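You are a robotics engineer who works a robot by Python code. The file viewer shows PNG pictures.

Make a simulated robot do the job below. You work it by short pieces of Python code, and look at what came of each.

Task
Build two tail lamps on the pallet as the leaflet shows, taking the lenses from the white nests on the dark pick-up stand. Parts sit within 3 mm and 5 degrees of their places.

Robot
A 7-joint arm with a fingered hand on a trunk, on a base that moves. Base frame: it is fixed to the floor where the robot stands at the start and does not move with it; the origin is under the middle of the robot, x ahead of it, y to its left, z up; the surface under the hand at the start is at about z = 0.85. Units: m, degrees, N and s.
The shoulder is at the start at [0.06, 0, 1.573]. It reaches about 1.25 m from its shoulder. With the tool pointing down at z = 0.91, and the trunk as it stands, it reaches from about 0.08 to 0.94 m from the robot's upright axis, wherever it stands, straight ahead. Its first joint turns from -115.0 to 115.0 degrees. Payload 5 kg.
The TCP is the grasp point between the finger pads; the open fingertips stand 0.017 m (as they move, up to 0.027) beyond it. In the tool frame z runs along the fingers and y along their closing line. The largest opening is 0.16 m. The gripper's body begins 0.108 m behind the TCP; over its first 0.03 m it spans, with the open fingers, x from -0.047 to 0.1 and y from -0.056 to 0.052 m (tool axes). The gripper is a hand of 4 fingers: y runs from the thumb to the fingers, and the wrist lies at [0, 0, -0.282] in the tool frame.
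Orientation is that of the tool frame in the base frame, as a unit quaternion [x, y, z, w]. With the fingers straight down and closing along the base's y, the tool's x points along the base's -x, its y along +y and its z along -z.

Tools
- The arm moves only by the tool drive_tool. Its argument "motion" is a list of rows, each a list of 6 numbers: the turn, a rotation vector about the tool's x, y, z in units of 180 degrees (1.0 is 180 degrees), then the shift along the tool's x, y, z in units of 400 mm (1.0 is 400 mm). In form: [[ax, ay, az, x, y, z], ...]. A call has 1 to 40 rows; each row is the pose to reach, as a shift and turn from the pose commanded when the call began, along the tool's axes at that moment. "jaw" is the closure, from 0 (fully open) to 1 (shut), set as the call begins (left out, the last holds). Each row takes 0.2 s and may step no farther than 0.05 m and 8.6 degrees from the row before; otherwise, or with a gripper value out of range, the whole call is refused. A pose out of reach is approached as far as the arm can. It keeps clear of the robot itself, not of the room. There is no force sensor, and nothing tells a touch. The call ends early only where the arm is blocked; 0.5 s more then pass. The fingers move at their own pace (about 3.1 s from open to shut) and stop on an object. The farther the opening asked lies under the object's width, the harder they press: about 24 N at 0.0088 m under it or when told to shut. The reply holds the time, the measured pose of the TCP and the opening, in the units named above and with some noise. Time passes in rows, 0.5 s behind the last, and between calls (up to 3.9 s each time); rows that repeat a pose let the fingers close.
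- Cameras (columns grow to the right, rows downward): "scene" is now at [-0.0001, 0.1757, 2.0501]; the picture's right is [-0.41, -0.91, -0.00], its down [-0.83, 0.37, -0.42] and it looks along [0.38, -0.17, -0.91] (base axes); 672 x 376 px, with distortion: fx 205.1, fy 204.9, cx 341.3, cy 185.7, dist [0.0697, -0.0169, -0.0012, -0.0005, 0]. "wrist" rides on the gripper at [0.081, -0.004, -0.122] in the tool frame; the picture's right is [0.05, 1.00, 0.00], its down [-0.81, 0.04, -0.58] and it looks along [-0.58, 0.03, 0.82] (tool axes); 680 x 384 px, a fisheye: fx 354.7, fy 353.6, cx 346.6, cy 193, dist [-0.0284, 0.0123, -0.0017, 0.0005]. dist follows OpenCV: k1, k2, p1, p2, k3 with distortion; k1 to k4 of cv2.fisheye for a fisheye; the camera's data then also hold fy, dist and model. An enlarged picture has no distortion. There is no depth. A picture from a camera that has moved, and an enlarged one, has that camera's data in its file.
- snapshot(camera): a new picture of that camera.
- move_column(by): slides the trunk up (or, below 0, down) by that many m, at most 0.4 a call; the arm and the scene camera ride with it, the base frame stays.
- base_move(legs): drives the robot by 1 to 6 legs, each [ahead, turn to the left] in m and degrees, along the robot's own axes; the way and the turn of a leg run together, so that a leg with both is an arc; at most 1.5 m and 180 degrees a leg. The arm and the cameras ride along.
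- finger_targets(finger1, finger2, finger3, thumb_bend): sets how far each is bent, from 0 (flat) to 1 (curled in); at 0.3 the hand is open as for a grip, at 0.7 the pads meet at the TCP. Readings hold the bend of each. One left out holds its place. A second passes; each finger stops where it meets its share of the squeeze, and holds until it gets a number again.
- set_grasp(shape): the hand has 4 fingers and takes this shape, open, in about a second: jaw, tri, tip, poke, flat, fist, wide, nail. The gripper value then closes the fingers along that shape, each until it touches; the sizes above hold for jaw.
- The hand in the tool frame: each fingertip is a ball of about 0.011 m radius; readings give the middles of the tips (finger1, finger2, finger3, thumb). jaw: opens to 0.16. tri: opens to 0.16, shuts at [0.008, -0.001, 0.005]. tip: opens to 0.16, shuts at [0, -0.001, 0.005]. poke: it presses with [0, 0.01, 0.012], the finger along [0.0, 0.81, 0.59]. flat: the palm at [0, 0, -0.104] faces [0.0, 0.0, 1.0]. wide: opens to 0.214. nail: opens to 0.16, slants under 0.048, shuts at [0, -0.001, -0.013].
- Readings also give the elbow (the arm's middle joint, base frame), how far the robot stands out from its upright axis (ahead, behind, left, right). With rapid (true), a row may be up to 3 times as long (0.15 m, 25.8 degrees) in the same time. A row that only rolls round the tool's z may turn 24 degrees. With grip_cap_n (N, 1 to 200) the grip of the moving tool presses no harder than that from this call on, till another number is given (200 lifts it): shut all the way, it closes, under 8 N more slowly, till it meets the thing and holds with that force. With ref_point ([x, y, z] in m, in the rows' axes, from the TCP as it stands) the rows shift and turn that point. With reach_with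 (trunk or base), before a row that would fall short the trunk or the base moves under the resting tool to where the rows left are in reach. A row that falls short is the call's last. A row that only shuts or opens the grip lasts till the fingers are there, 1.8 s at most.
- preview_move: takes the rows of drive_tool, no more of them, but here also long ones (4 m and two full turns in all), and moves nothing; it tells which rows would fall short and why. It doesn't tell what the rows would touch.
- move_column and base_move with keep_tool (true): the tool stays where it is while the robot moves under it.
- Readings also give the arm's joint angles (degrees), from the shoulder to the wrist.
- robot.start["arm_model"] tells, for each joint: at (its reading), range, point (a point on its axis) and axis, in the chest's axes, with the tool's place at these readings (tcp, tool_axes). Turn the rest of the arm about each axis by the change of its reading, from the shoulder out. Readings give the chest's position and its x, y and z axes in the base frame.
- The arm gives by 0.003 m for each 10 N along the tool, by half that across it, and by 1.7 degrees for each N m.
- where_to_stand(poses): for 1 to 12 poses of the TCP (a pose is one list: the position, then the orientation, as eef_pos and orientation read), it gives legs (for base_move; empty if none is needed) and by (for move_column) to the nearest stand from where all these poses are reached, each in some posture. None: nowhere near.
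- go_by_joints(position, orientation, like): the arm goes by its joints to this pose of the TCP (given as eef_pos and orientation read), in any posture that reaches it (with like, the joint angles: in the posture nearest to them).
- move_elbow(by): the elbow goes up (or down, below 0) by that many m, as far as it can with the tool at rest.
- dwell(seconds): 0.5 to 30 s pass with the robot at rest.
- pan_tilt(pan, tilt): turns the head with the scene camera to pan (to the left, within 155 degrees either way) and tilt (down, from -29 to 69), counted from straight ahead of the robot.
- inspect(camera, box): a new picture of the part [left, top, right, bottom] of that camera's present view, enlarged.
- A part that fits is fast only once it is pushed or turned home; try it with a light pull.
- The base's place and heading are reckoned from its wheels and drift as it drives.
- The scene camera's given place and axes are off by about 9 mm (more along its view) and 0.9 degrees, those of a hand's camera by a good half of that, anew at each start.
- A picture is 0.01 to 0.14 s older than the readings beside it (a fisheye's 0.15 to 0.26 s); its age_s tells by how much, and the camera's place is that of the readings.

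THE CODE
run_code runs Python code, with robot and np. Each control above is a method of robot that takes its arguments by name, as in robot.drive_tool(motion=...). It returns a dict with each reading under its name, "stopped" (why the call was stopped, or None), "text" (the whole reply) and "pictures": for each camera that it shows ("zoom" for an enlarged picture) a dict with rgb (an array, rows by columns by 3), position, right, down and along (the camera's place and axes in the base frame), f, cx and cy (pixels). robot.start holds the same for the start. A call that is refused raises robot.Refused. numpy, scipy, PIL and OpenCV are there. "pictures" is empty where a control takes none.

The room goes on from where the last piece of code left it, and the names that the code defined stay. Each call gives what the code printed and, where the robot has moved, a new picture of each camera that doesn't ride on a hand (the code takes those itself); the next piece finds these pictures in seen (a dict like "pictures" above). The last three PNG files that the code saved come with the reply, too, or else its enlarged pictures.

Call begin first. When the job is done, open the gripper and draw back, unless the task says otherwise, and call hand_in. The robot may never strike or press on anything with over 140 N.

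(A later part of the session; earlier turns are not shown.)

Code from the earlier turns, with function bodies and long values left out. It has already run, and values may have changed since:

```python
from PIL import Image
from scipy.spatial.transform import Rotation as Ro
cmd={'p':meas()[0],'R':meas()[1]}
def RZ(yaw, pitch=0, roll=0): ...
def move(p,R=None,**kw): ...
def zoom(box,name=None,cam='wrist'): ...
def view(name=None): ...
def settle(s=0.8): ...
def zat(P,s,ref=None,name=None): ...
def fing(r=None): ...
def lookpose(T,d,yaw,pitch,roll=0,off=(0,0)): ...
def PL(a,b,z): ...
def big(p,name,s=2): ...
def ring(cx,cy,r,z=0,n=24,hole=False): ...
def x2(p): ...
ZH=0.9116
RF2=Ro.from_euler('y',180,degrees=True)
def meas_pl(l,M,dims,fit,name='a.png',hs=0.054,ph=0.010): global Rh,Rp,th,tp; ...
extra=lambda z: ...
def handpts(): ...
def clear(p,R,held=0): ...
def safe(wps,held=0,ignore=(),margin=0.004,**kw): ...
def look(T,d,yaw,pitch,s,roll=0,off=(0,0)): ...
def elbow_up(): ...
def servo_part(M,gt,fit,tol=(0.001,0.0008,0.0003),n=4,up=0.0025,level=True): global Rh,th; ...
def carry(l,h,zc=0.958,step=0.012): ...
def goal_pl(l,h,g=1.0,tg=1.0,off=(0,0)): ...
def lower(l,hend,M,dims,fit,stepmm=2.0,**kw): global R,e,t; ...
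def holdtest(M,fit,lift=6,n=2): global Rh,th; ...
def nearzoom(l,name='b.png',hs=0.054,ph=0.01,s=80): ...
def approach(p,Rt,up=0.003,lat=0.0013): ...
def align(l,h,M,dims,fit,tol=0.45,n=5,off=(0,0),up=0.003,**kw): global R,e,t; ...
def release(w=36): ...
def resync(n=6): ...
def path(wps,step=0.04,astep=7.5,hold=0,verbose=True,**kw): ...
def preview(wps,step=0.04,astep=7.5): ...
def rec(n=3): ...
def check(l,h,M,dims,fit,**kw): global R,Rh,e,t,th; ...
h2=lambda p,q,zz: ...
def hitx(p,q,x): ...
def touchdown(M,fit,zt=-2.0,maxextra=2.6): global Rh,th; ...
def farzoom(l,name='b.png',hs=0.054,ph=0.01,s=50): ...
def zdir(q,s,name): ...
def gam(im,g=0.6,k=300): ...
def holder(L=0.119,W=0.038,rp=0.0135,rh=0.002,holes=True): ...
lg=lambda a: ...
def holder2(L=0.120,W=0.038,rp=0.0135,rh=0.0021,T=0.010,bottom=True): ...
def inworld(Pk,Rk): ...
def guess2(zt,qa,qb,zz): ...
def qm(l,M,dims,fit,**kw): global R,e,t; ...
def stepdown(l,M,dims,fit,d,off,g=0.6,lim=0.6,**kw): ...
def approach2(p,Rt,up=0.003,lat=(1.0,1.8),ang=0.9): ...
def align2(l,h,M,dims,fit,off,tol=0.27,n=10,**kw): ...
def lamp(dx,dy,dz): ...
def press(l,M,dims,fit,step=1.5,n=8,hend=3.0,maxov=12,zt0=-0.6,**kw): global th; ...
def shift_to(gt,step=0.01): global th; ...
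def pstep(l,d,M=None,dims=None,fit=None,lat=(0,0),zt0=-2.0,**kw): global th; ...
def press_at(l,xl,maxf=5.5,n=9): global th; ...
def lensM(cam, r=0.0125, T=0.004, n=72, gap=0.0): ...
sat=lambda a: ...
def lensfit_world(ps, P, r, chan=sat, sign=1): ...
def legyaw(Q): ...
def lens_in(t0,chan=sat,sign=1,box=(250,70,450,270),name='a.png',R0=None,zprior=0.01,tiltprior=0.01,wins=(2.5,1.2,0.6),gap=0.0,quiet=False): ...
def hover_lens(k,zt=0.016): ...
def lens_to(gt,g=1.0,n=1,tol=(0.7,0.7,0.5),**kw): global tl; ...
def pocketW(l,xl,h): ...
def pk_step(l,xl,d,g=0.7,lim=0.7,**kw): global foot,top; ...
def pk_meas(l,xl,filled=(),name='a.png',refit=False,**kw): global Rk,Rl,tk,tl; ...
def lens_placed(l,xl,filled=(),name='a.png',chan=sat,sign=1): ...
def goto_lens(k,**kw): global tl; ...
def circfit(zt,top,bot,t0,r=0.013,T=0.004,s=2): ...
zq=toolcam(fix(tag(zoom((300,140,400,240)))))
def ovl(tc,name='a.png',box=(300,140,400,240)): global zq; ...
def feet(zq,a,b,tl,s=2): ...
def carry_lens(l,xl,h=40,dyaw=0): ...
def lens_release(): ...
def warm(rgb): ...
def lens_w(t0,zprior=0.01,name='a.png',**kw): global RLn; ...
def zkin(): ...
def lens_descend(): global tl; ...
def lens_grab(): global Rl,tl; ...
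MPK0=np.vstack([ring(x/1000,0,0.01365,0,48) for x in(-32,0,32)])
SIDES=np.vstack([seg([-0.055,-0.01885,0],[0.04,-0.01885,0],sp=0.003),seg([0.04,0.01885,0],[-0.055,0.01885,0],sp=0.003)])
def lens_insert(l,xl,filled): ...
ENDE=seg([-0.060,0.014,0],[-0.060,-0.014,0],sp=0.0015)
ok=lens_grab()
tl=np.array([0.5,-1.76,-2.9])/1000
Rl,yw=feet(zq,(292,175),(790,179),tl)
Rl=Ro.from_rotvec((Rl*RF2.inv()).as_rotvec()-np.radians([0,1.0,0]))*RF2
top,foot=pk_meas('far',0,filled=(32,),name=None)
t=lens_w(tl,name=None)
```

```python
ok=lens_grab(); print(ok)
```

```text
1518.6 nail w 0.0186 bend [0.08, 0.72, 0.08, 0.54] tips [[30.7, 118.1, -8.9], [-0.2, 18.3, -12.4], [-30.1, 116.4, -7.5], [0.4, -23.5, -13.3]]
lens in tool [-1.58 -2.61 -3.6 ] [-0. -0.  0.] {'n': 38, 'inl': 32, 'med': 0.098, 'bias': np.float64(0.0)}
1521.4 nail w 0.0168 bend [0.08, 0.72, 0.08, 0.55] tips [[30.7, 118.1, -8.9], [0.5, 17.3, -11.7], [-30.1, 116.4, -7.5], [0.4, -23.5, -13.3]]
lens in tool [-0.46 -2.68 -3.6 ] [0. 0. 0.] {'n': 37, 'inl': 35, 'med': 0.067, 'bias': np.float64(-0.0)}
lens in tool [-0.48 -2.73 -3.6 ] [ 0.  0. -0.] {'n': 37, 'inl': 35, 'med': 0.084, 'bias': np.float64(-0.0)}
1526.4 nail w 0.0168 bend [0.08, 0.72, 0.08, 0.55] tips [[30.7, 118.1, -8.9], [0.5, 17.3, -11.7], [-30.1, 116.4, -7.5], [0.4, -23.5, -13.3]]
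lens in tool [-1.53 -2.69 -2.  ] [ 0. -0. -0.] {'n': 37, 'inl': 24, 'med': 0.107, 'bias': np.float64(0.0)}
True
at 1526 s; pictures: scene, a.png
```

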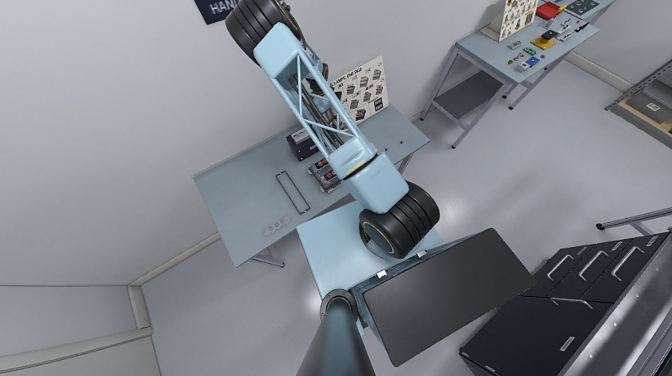

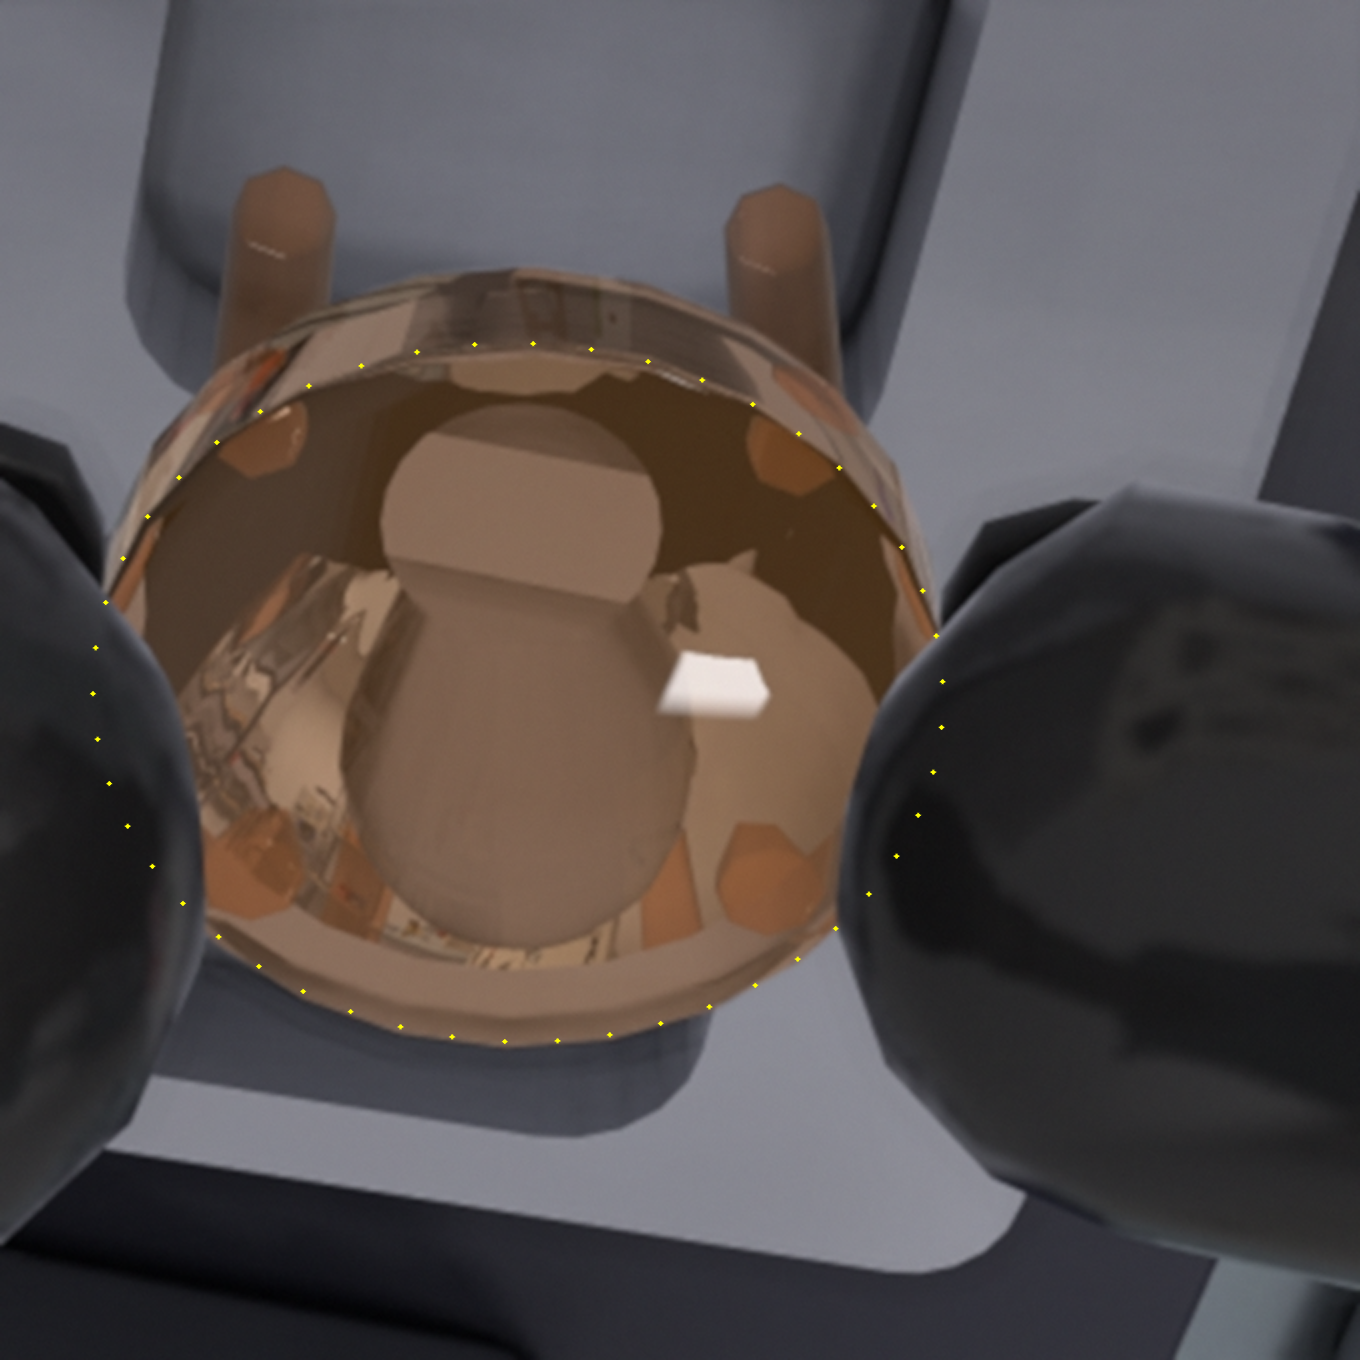

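```python
tl=np.array([-1.35,-2.65,-2.45])/1000
Rl,yw=feet(zq,(283,210),(777,228),tl)
Rl=Ro.from_rotvec((Rl*RF2.inv()).as_rotvec()-np.radians([0,1.0,0]))*RF2
carry_lens('far',-32,h=46,dyaw=yw+0.5)
ovl(tl*1000,'b.png')
top,foot=pk_meas('far',-32,filled=(0,32),name=None)
MPK=np.vstack([MPK0,SIDES,ENDE,ring(-0.054,0,0.0025,0,16)]); SPK=np.r_[np.ones(len(MPK0)),-np.ones(len(SIDES)+len(ENDE)),np.zeros(16)]
top,foot=pk_meas('far',-32,filled=(0,32))
```

```text
feet [[7.19, -10.85, 13.05], [7.3, 5.05, 13.05]] spacing 15.9 yaw -0.4 centre [-0.51 -2.85 13.05]
tilt [ 0.7  3.1 -0. ]
1531.2 nail w 0.0167 bend [0.08, 0.72, 0.08, 0.55] tips [[30.7, 118.1, -8.9], [0.5, 17.3, -11.7], [-30.1, 116.4, -7.5], [0.4, -23.5, -13.3]]
1533.6 nail w 0.0167 bend [0.08, 0.72, 0.08, 0.55] tips [[30.7, 118.1, -8.9], [0.5, 17.3, -11.7], [-30.1, 116.4, -7.5], [0.4, -23.5, -13.3]]
top [-0.22  1.87 45.54] foot [-0.83  1.73 29.55] | tool [-1.35 -2.65 -2.45] [0.7 2.1 0. ] yaw -0.1 65 57 0.069 cmd h 44.6 [[17.3, -11.7], [-23.5, -13.3]]
top [-0.24  1.85 45.56] foot [-0.85  1.72 29.57] | tool [-1.35 -2.65 -2.45] [0.7 2.1 0. ] yaw -0.1 95 83 0.058 cmd h 44.6 [[17.3, -11.7], [-23.5, -13.3]]
at 1534 s; pictures: scene, b.png, a.png
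```

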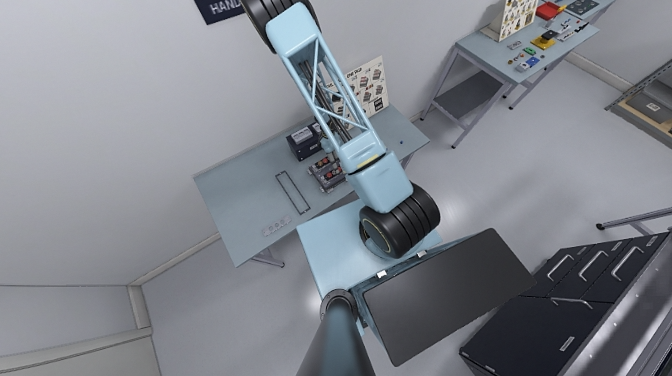

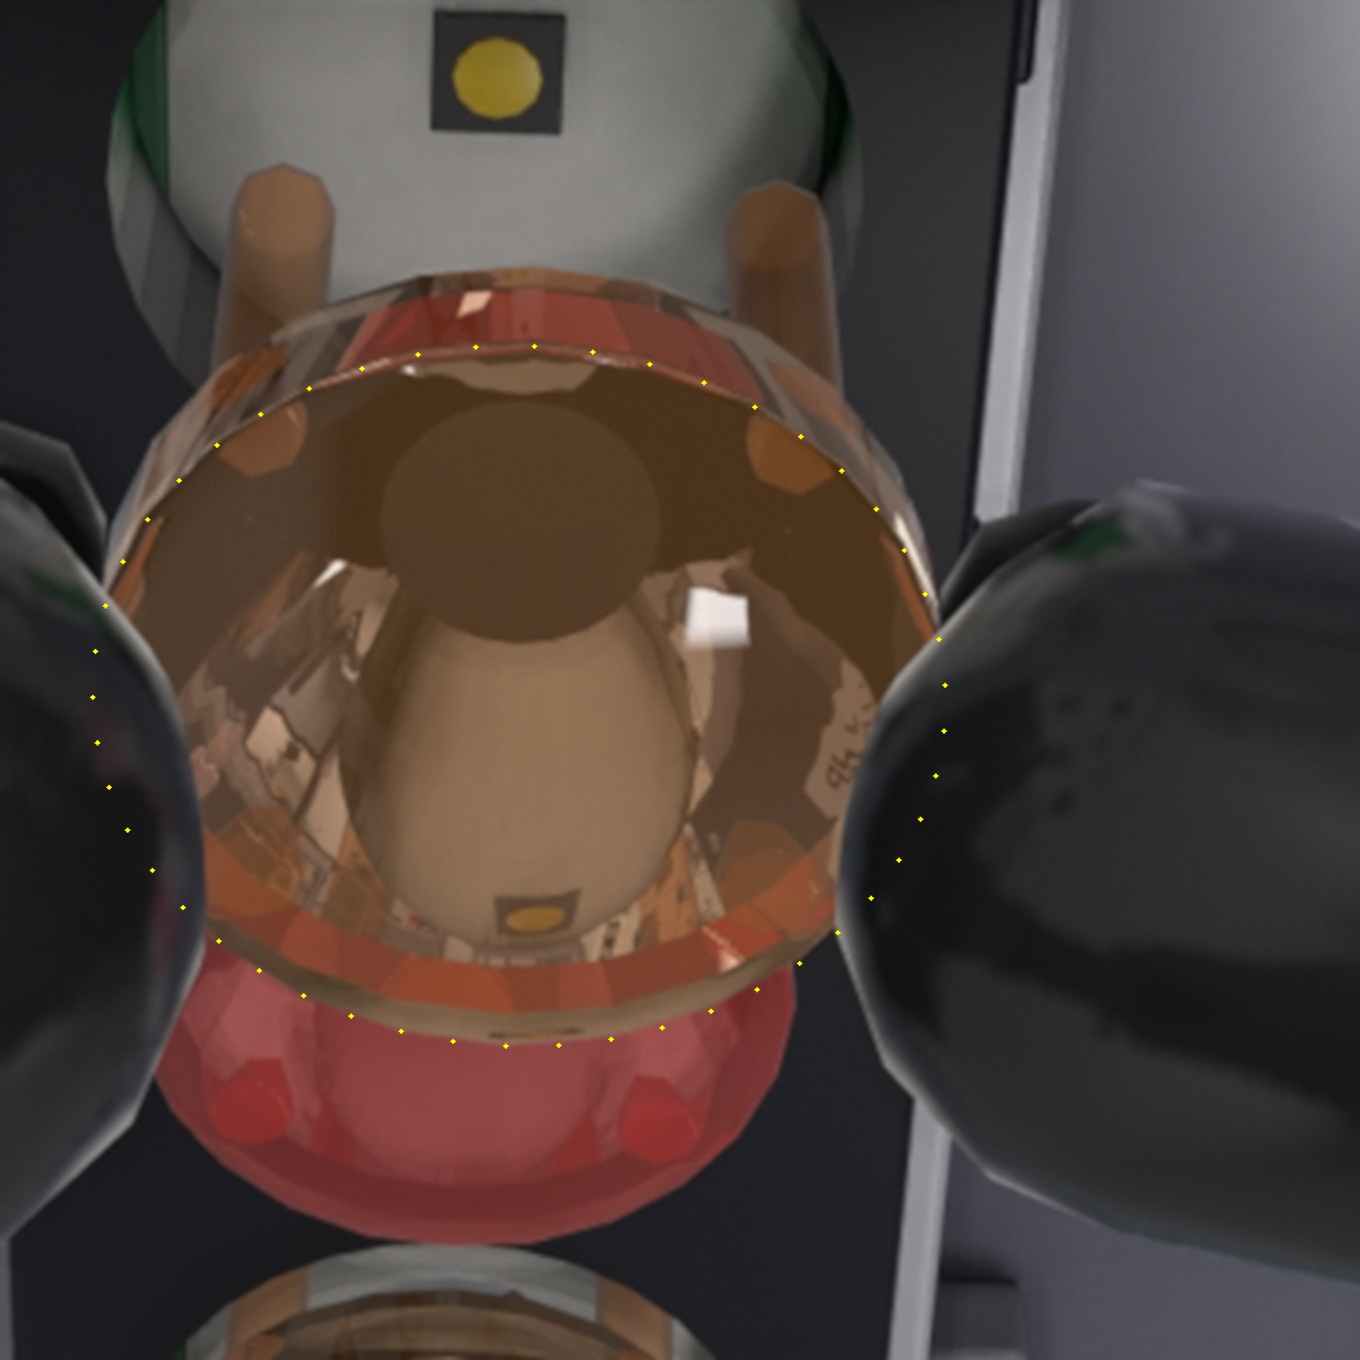

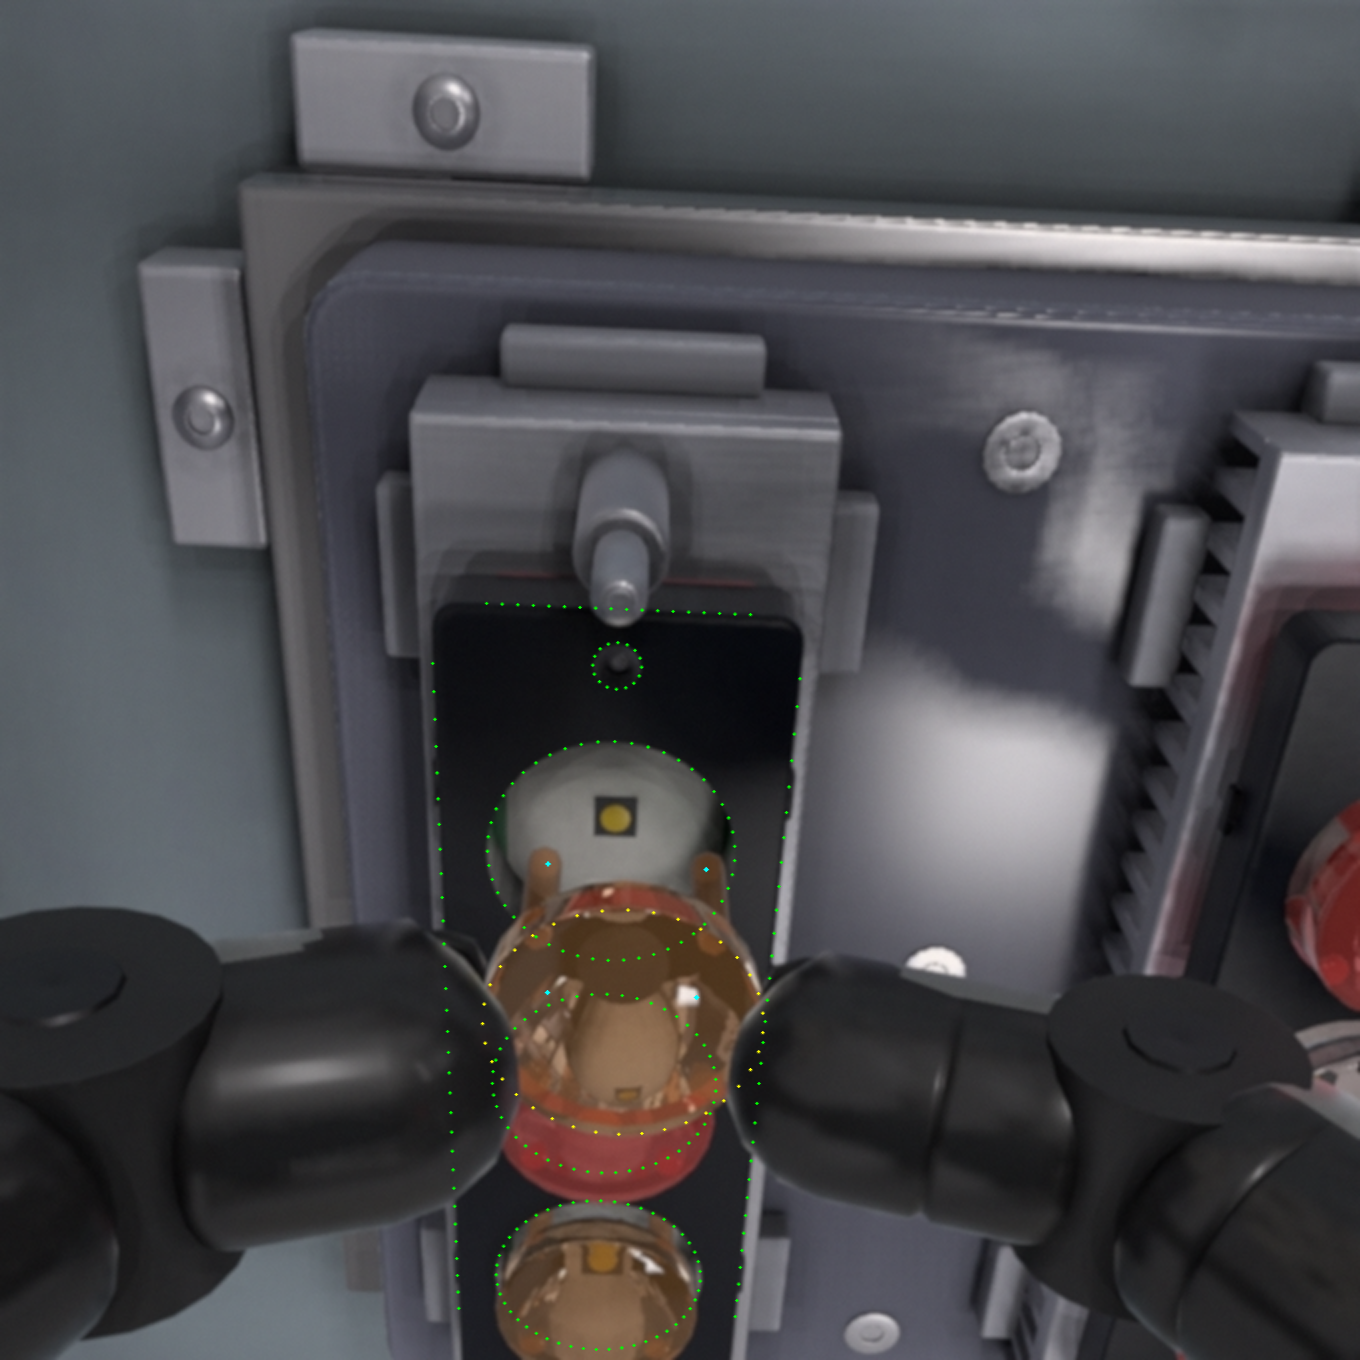

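```python
lens_insert('far',-32,(0,32)); fing()
big(dict(rgb=gam(zoom((480,80,680,280))['rgb'],0.6,330)),'b.png',1)
```

```text
top [ 0.36  0.35 34.14] foot [-0.23  0.25 18.15] | tool [-1.35 -2.65 -2.45] [0.7 2.1 0. ] yaw -0.1 89 78 0.061 cmd h 33.5 [[17.3, -11.7], [-23.5, -13.3]]
top [ 0.58  0.27 30.92] foot [-0.03  0.13 14.93] | tool [-1.35 -2.65 -2.45] [0.7 2.1 0. ] yaw -0.1 86 78 0.063 cmd h 30.1 [[17.3, -11.7], [-23.5, -13.3]]
top [ 0.73  0.09 27.35] foot [ 0.13 -0.03 11.36] | tool [-1.35 -2.65 -2.45] [0.7 2.1 0. ] yaw -0.1 75 68 0.057 cmd h 25.9 [[17.3, -11.7], [-23.5, -13.3]]
top [-0.52 -0.44 22.81] foot [-1.09 -0.55  6.82] | tool [-1.35 -2.65 -2.45] [0.7 2.1 0. ] yaw -0.1 57 46 0.052 cmd h 22.4 [[17.3, -11.7], [-23.5, -13.3]]
1539.0 nail w 0.0167 bend [0.08, 0.72, 0.08, 0.55] tips [[30.7, 118.1, -8.9], [0.5, 17.3, -11.7], [-30.1, 116.4, -7.5], [0.4, -23.5, -13.3]]
at 1539 s; pictures: scene, a.png, b.png
```

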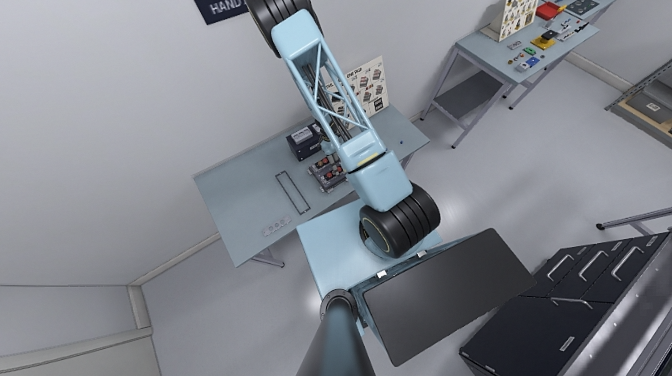

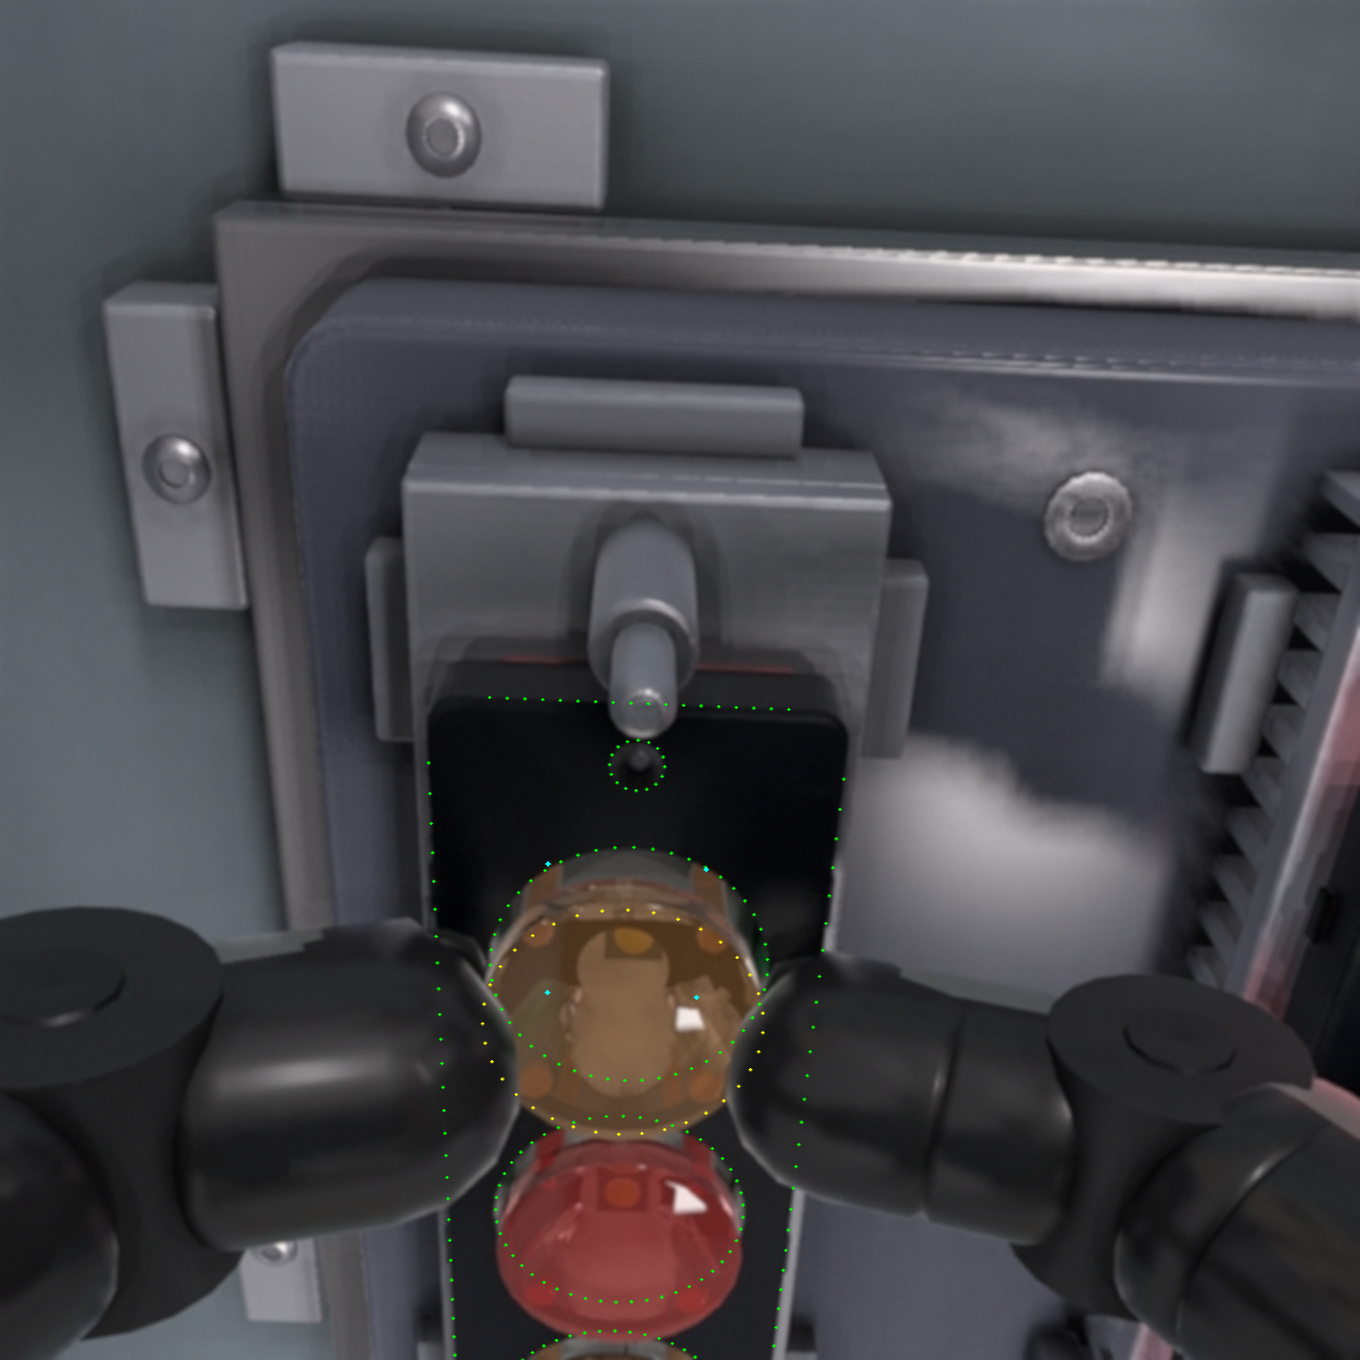

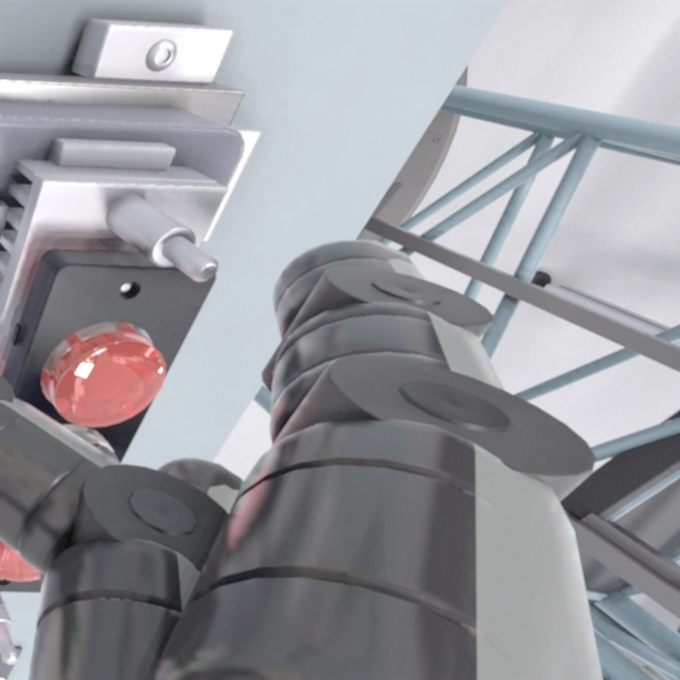

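```python
pk_step('far',-32,2.5,g=0.6,filled=(0,32),name=None)
pk_step('far',-32,max(1.3,min(2.2,top[2]-18.5)),g=0.4,filled=(0,32),name=None); fing()
lens_release()
lens_placed('far',-32,filled=(-32,0,32),name='b.png')
move(cmd['p']+[0,0,0.05],verbose=False)
z=look(PL(0,0,ZH+0.015),0.26,100.55,-25,200); big(z,'a.png')
import os; print(sorted(f for f in os.listdir('.') if f.endswith('.png') and not f[0].isdigit()))
```

```text
top [-0.36 -0.48 20.25] foot [-0.96 -0.61  4.26] | tool [-1.35 -2.65 -2.45] [0.7 2.1 0. ] yaw -0.1 62 57 0.062 cmd h 19.9 [[17.3, -11.7], [-23.5, -13.3]]
top [ 0.33  0.18 18.75] foot [-0.25  0.06  2.76] | tool [-1.35 -2.65 -2.45] [0.7 2.1 0. ] yaw -0.2 61 52 0.066 cmd h 18.2 [[17.3, -11.7], [-23.5, -13.3]]
1541.0 nail w 0.0167 bend [0.08, 0.72, 0.08, 0.55] tips [[30.7, 118.1, -8.9], [0.5, 17.3, -11.7], [-30.1, 116.4, -7.5], [0.4, -23.5, -13.3]]
1543.6 nail w 0.0335 bend [0.02, 0.66, 0.01, 0.51] tips [[30.4, 124.4, -15.2], [0.3, 26.7, -11.2], [-30.1, 125.3, -14.5], [-0.4, -29.9, -13.9]]
lens in pocket [ 1.11  0.26 17.38]
['a.png', 'b.png', 'c.png', 'l1.png', 'l2.png', 'l3.png', 'w.png', 'z1.png', 'z2.png', 'z3.png']
at 1549 s; pictures: scene, b.png, a.png
```

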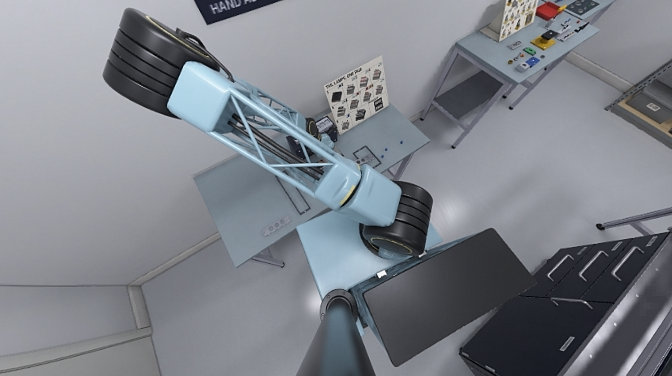

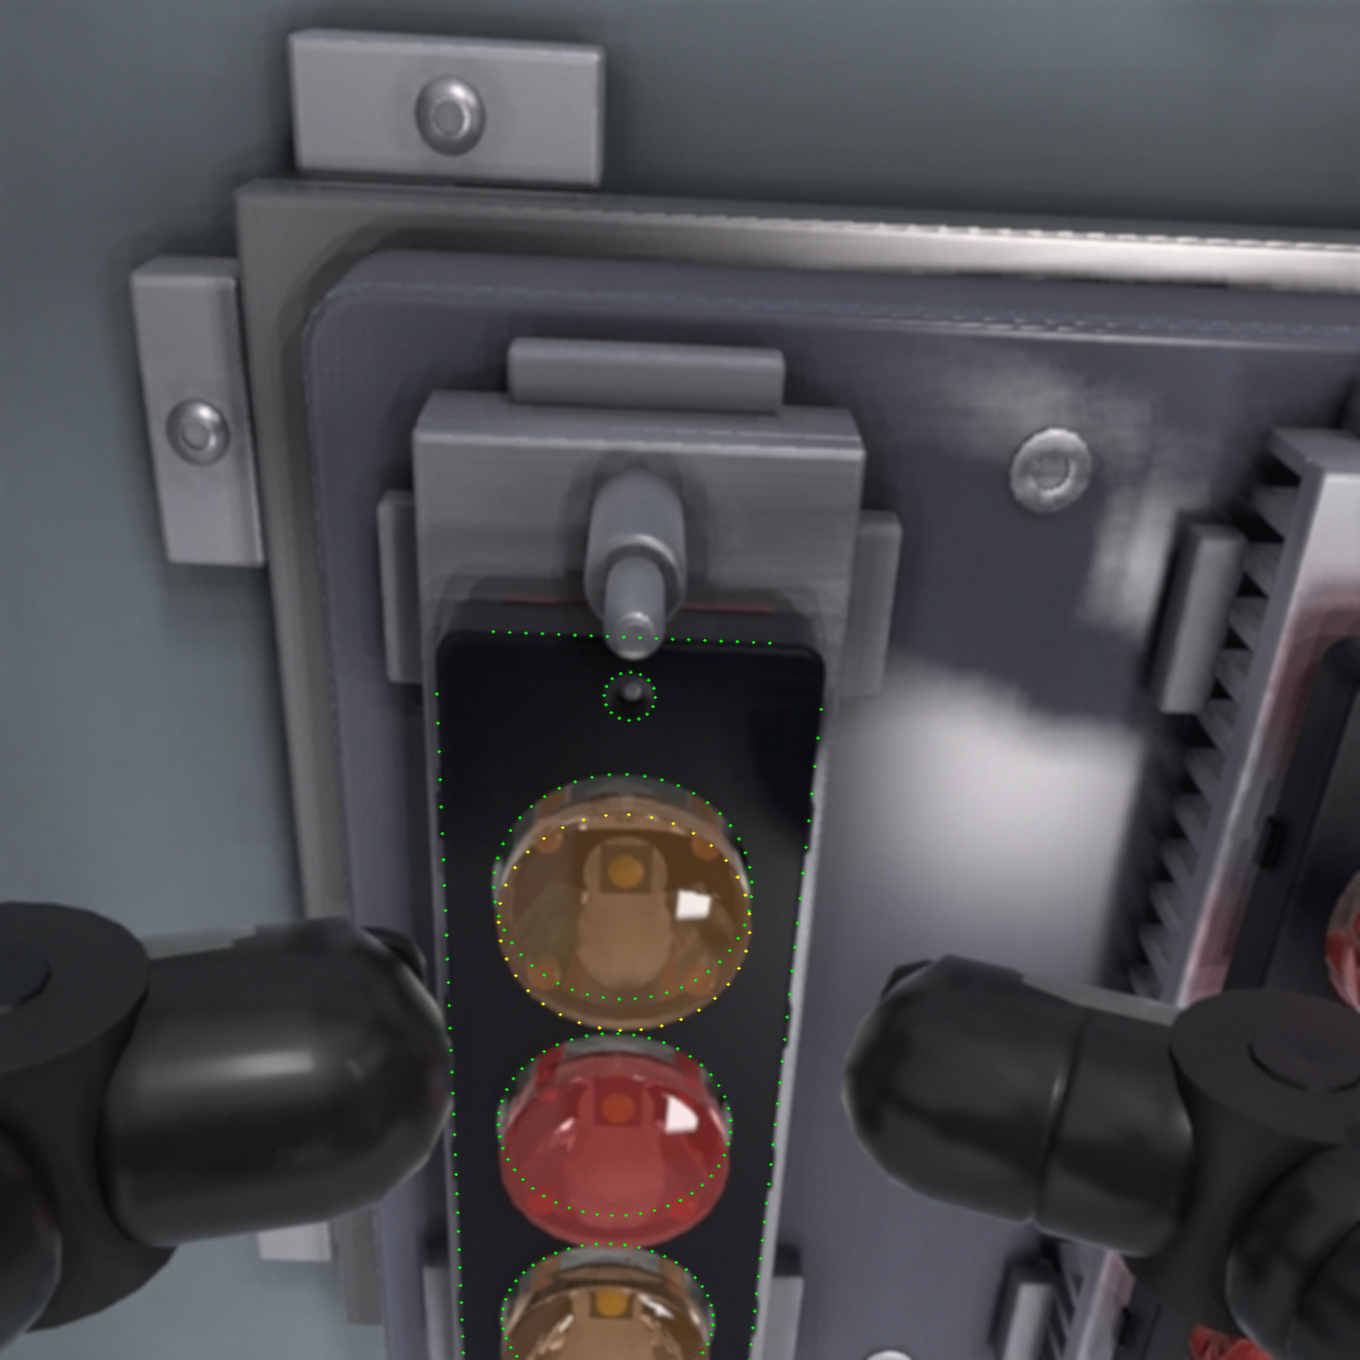

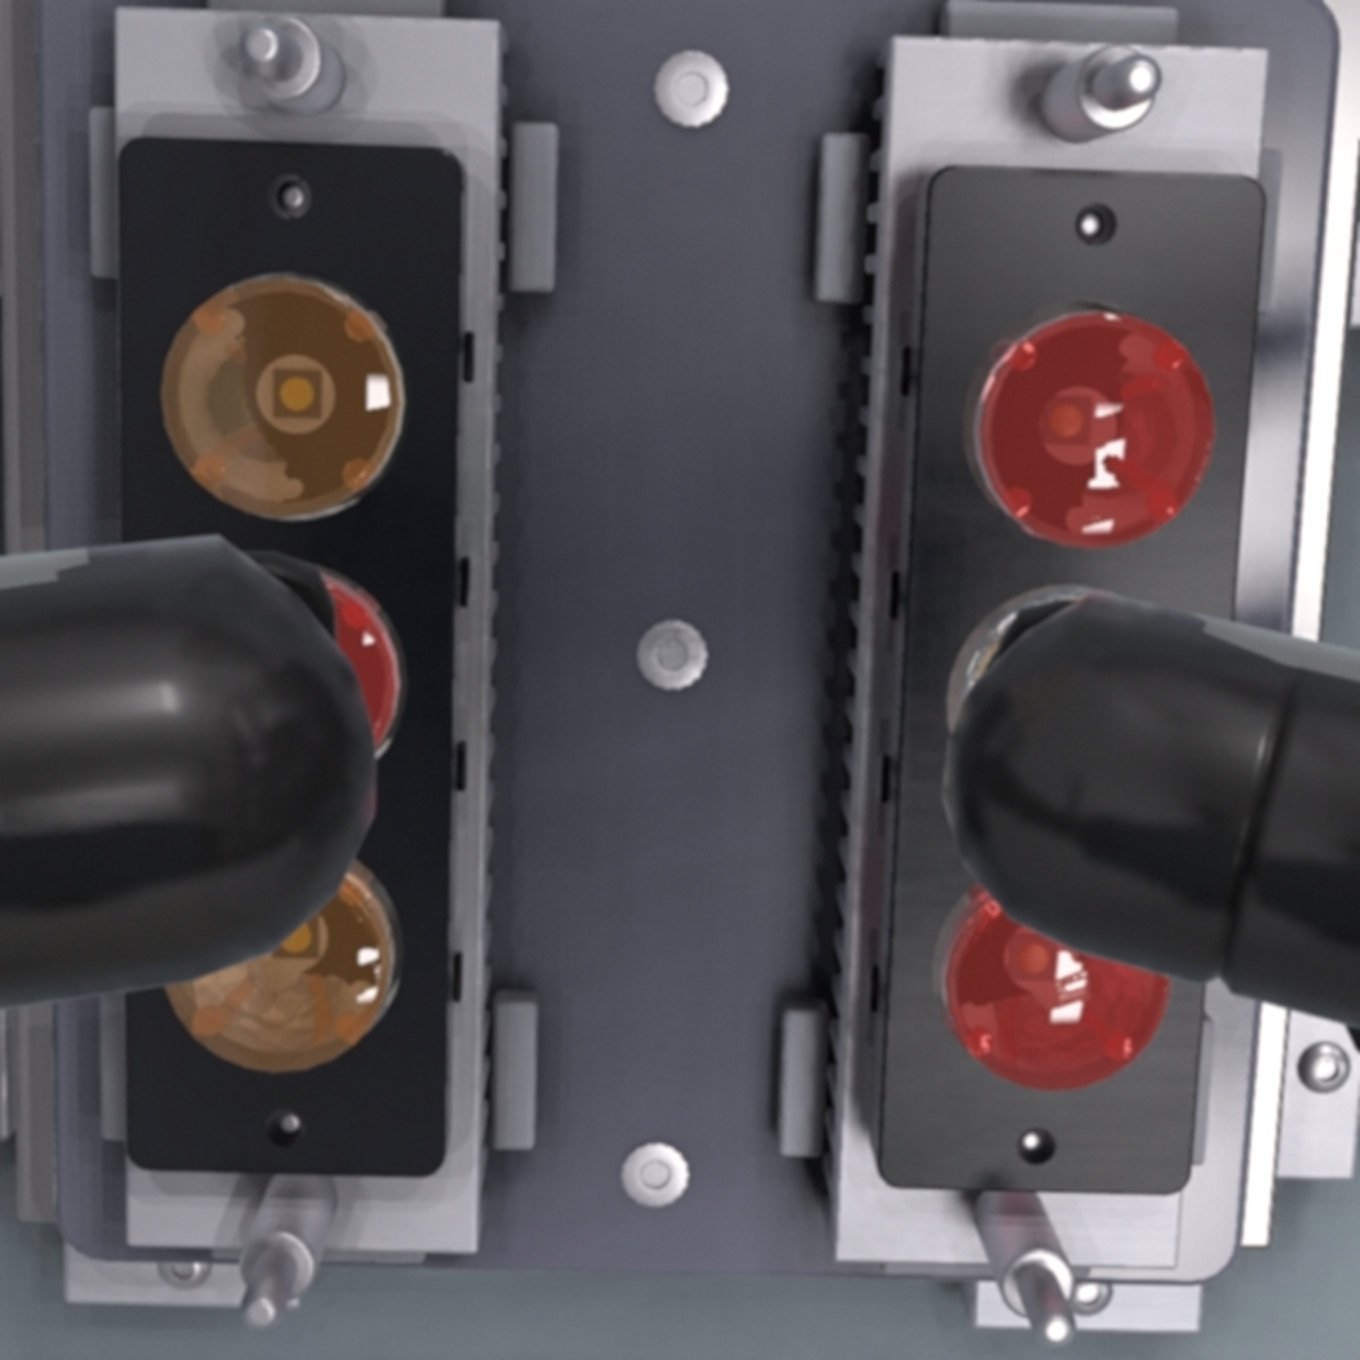

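```python
print(os.getcwd())
move([cmd['p'][0],cmd['p'][1],1.10],RZ(100.55),verbose=False)
# leaflet centre
Lc=np.array([0.90,-0.365,0.985])
p,R=lookpose(Lc,0.36,10.5,20); print(p,clear(p,R))
print(preview([(p,R)]) if True else '')
```

```text
/workdir/runs/start0
[ 0.7263 -0.4041  1.1031] {'pallet': 0.25025157472917114, 'stand': 0.18257046374358687, 'table': 0.2414386929361203, 'leaflet': 0.17722180173563007}
every row is in reach
fingertips at the last pose, as now bent (base frame): [[0.67, -0.287, 1.105], [0.717, -0.377, 1.111], [0.725, -0.276, 1.126], [0.726, -0.433, 1.114]]
at 1550 s; pictures: scene
```

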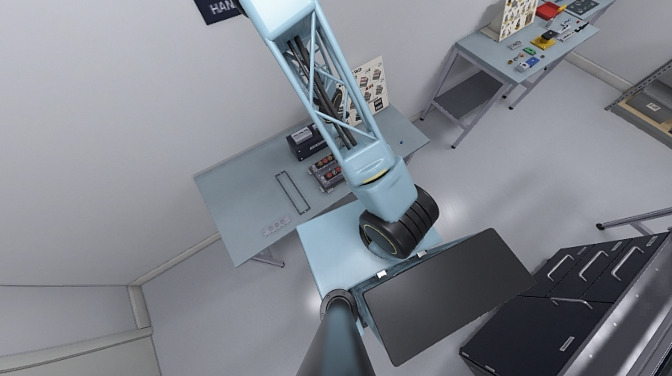

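```python
safe([(p,R)],step=0.04,astep=7,jaw=0.2,grip_cap_n=20); settle(1.2); fing()
w=view(); Image.fromarray(np.rot90(x2(w),2)).save('a.png')
z=zat(Lc+[0,0,0.0],384,w); Image.fromarray(np.rot90(x2(z),2)).save('b.png')
```

```text
1554.3 nail w 0.1267 bend [0.02, 0.38, 0.01, 0.39] tips [[30.4, 124.4, -15.2], [0.1, 73.2, 6.9], [-30.1, 125.3, -14.5], [-0.6, -77.4, 4.7]]
at 1554 s; pictures: scene, a.png, b.png
```

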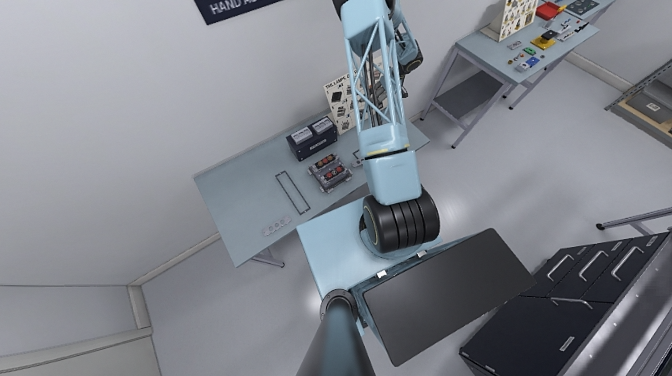

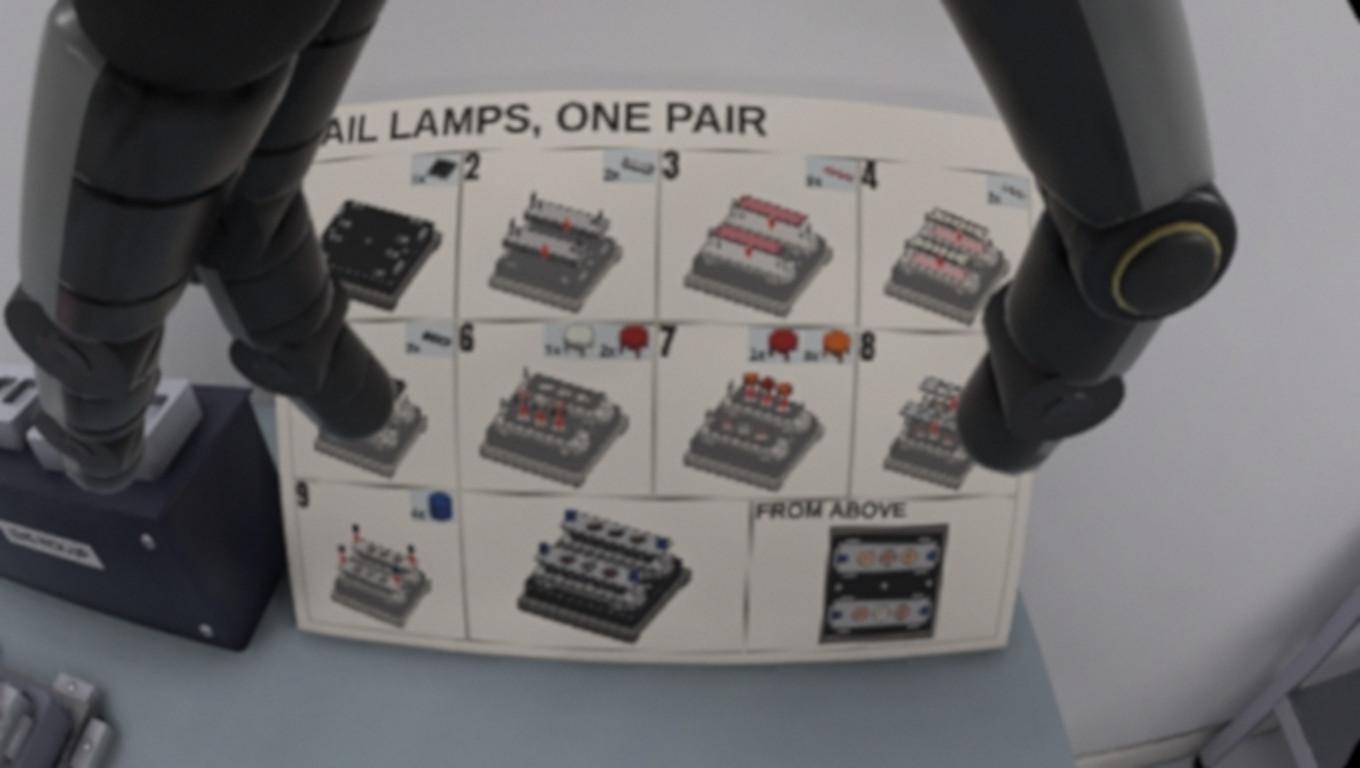

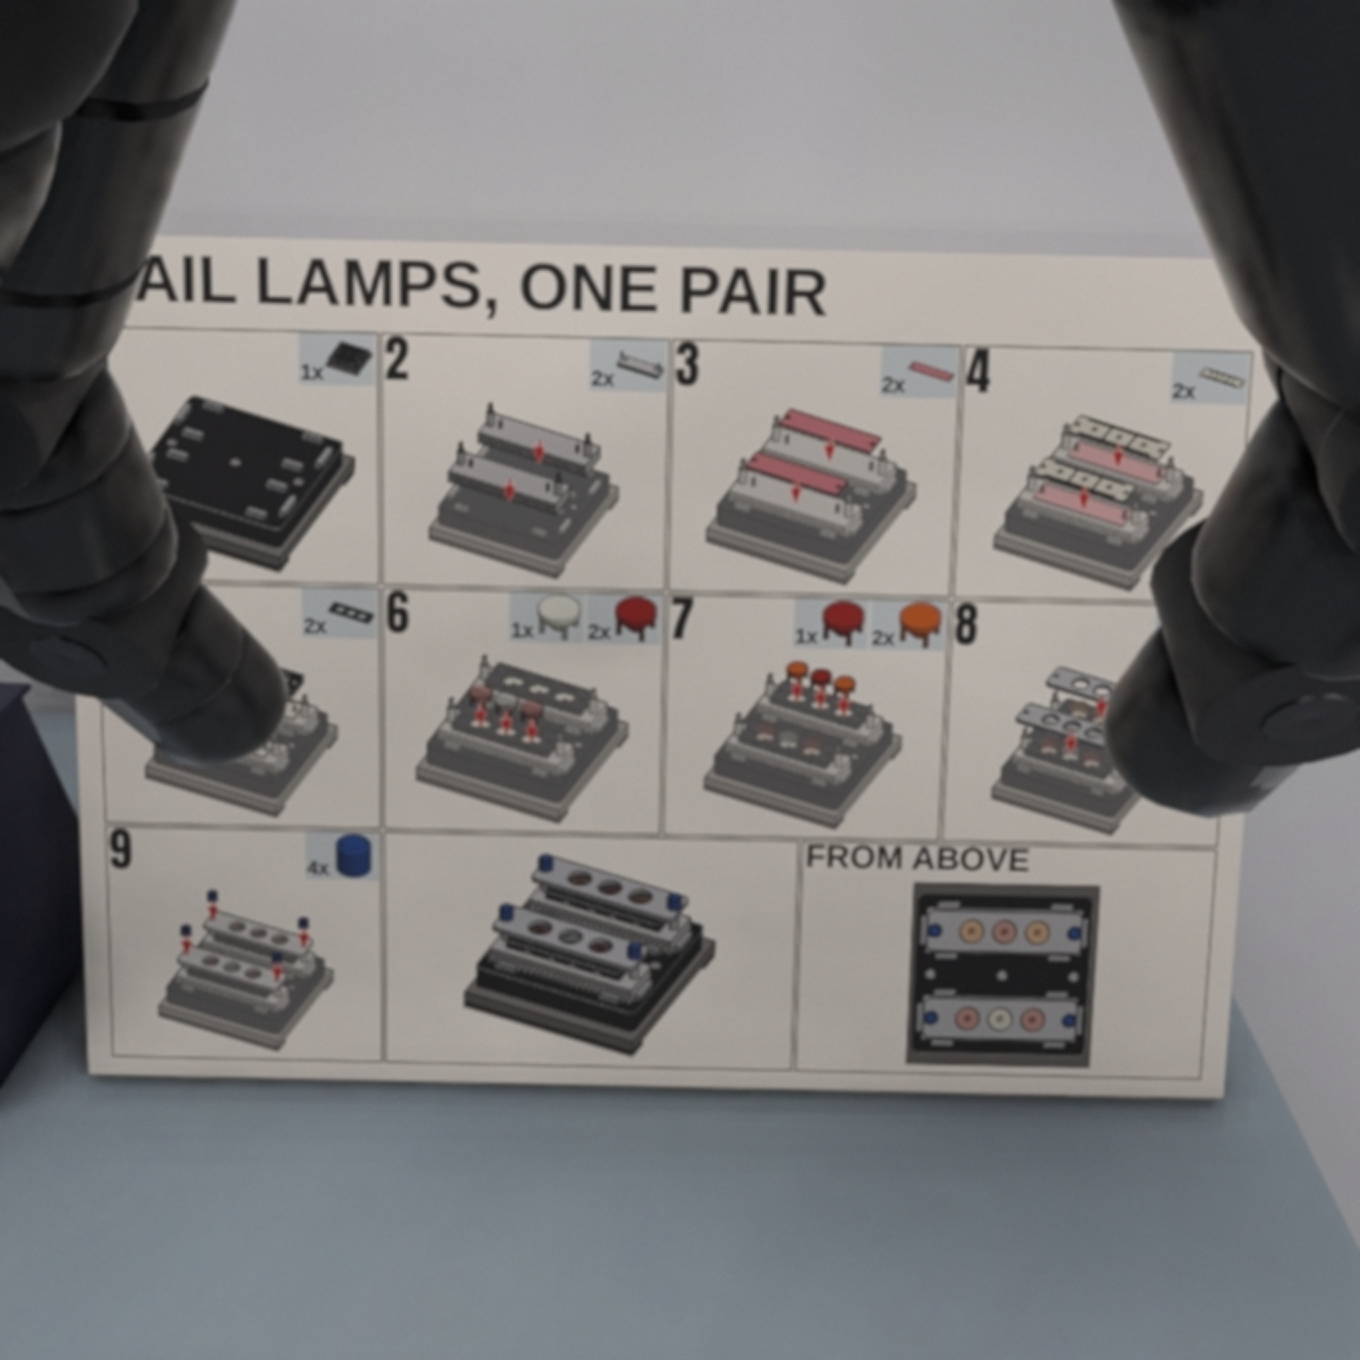

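```python
q=zoom([340,60,430,150]); q2=zoom([300,55,400,155])
u,v=680-605/2,384-575/2
q=zoom([u-50,v-50,u+50,v+50]); Image.fromarray(np.rot90(gam(x2(q),0.8,330),2)).save('c.png')
Bc=np.array([0.54,-0.218,0.856])
safe([([0.62,-0.3,1.10],RZ(55))],step=0.04,astep=7)
z=look(Bc,0.24,91.7,-10,260); zB1=z; big(z,'a.png')
z=look(Bc,0.22,60,20,260); zB2=z; big(z,'b.png')
```

```text
at 1562 s; pictures: scene, c.png, a.png, b.png
```

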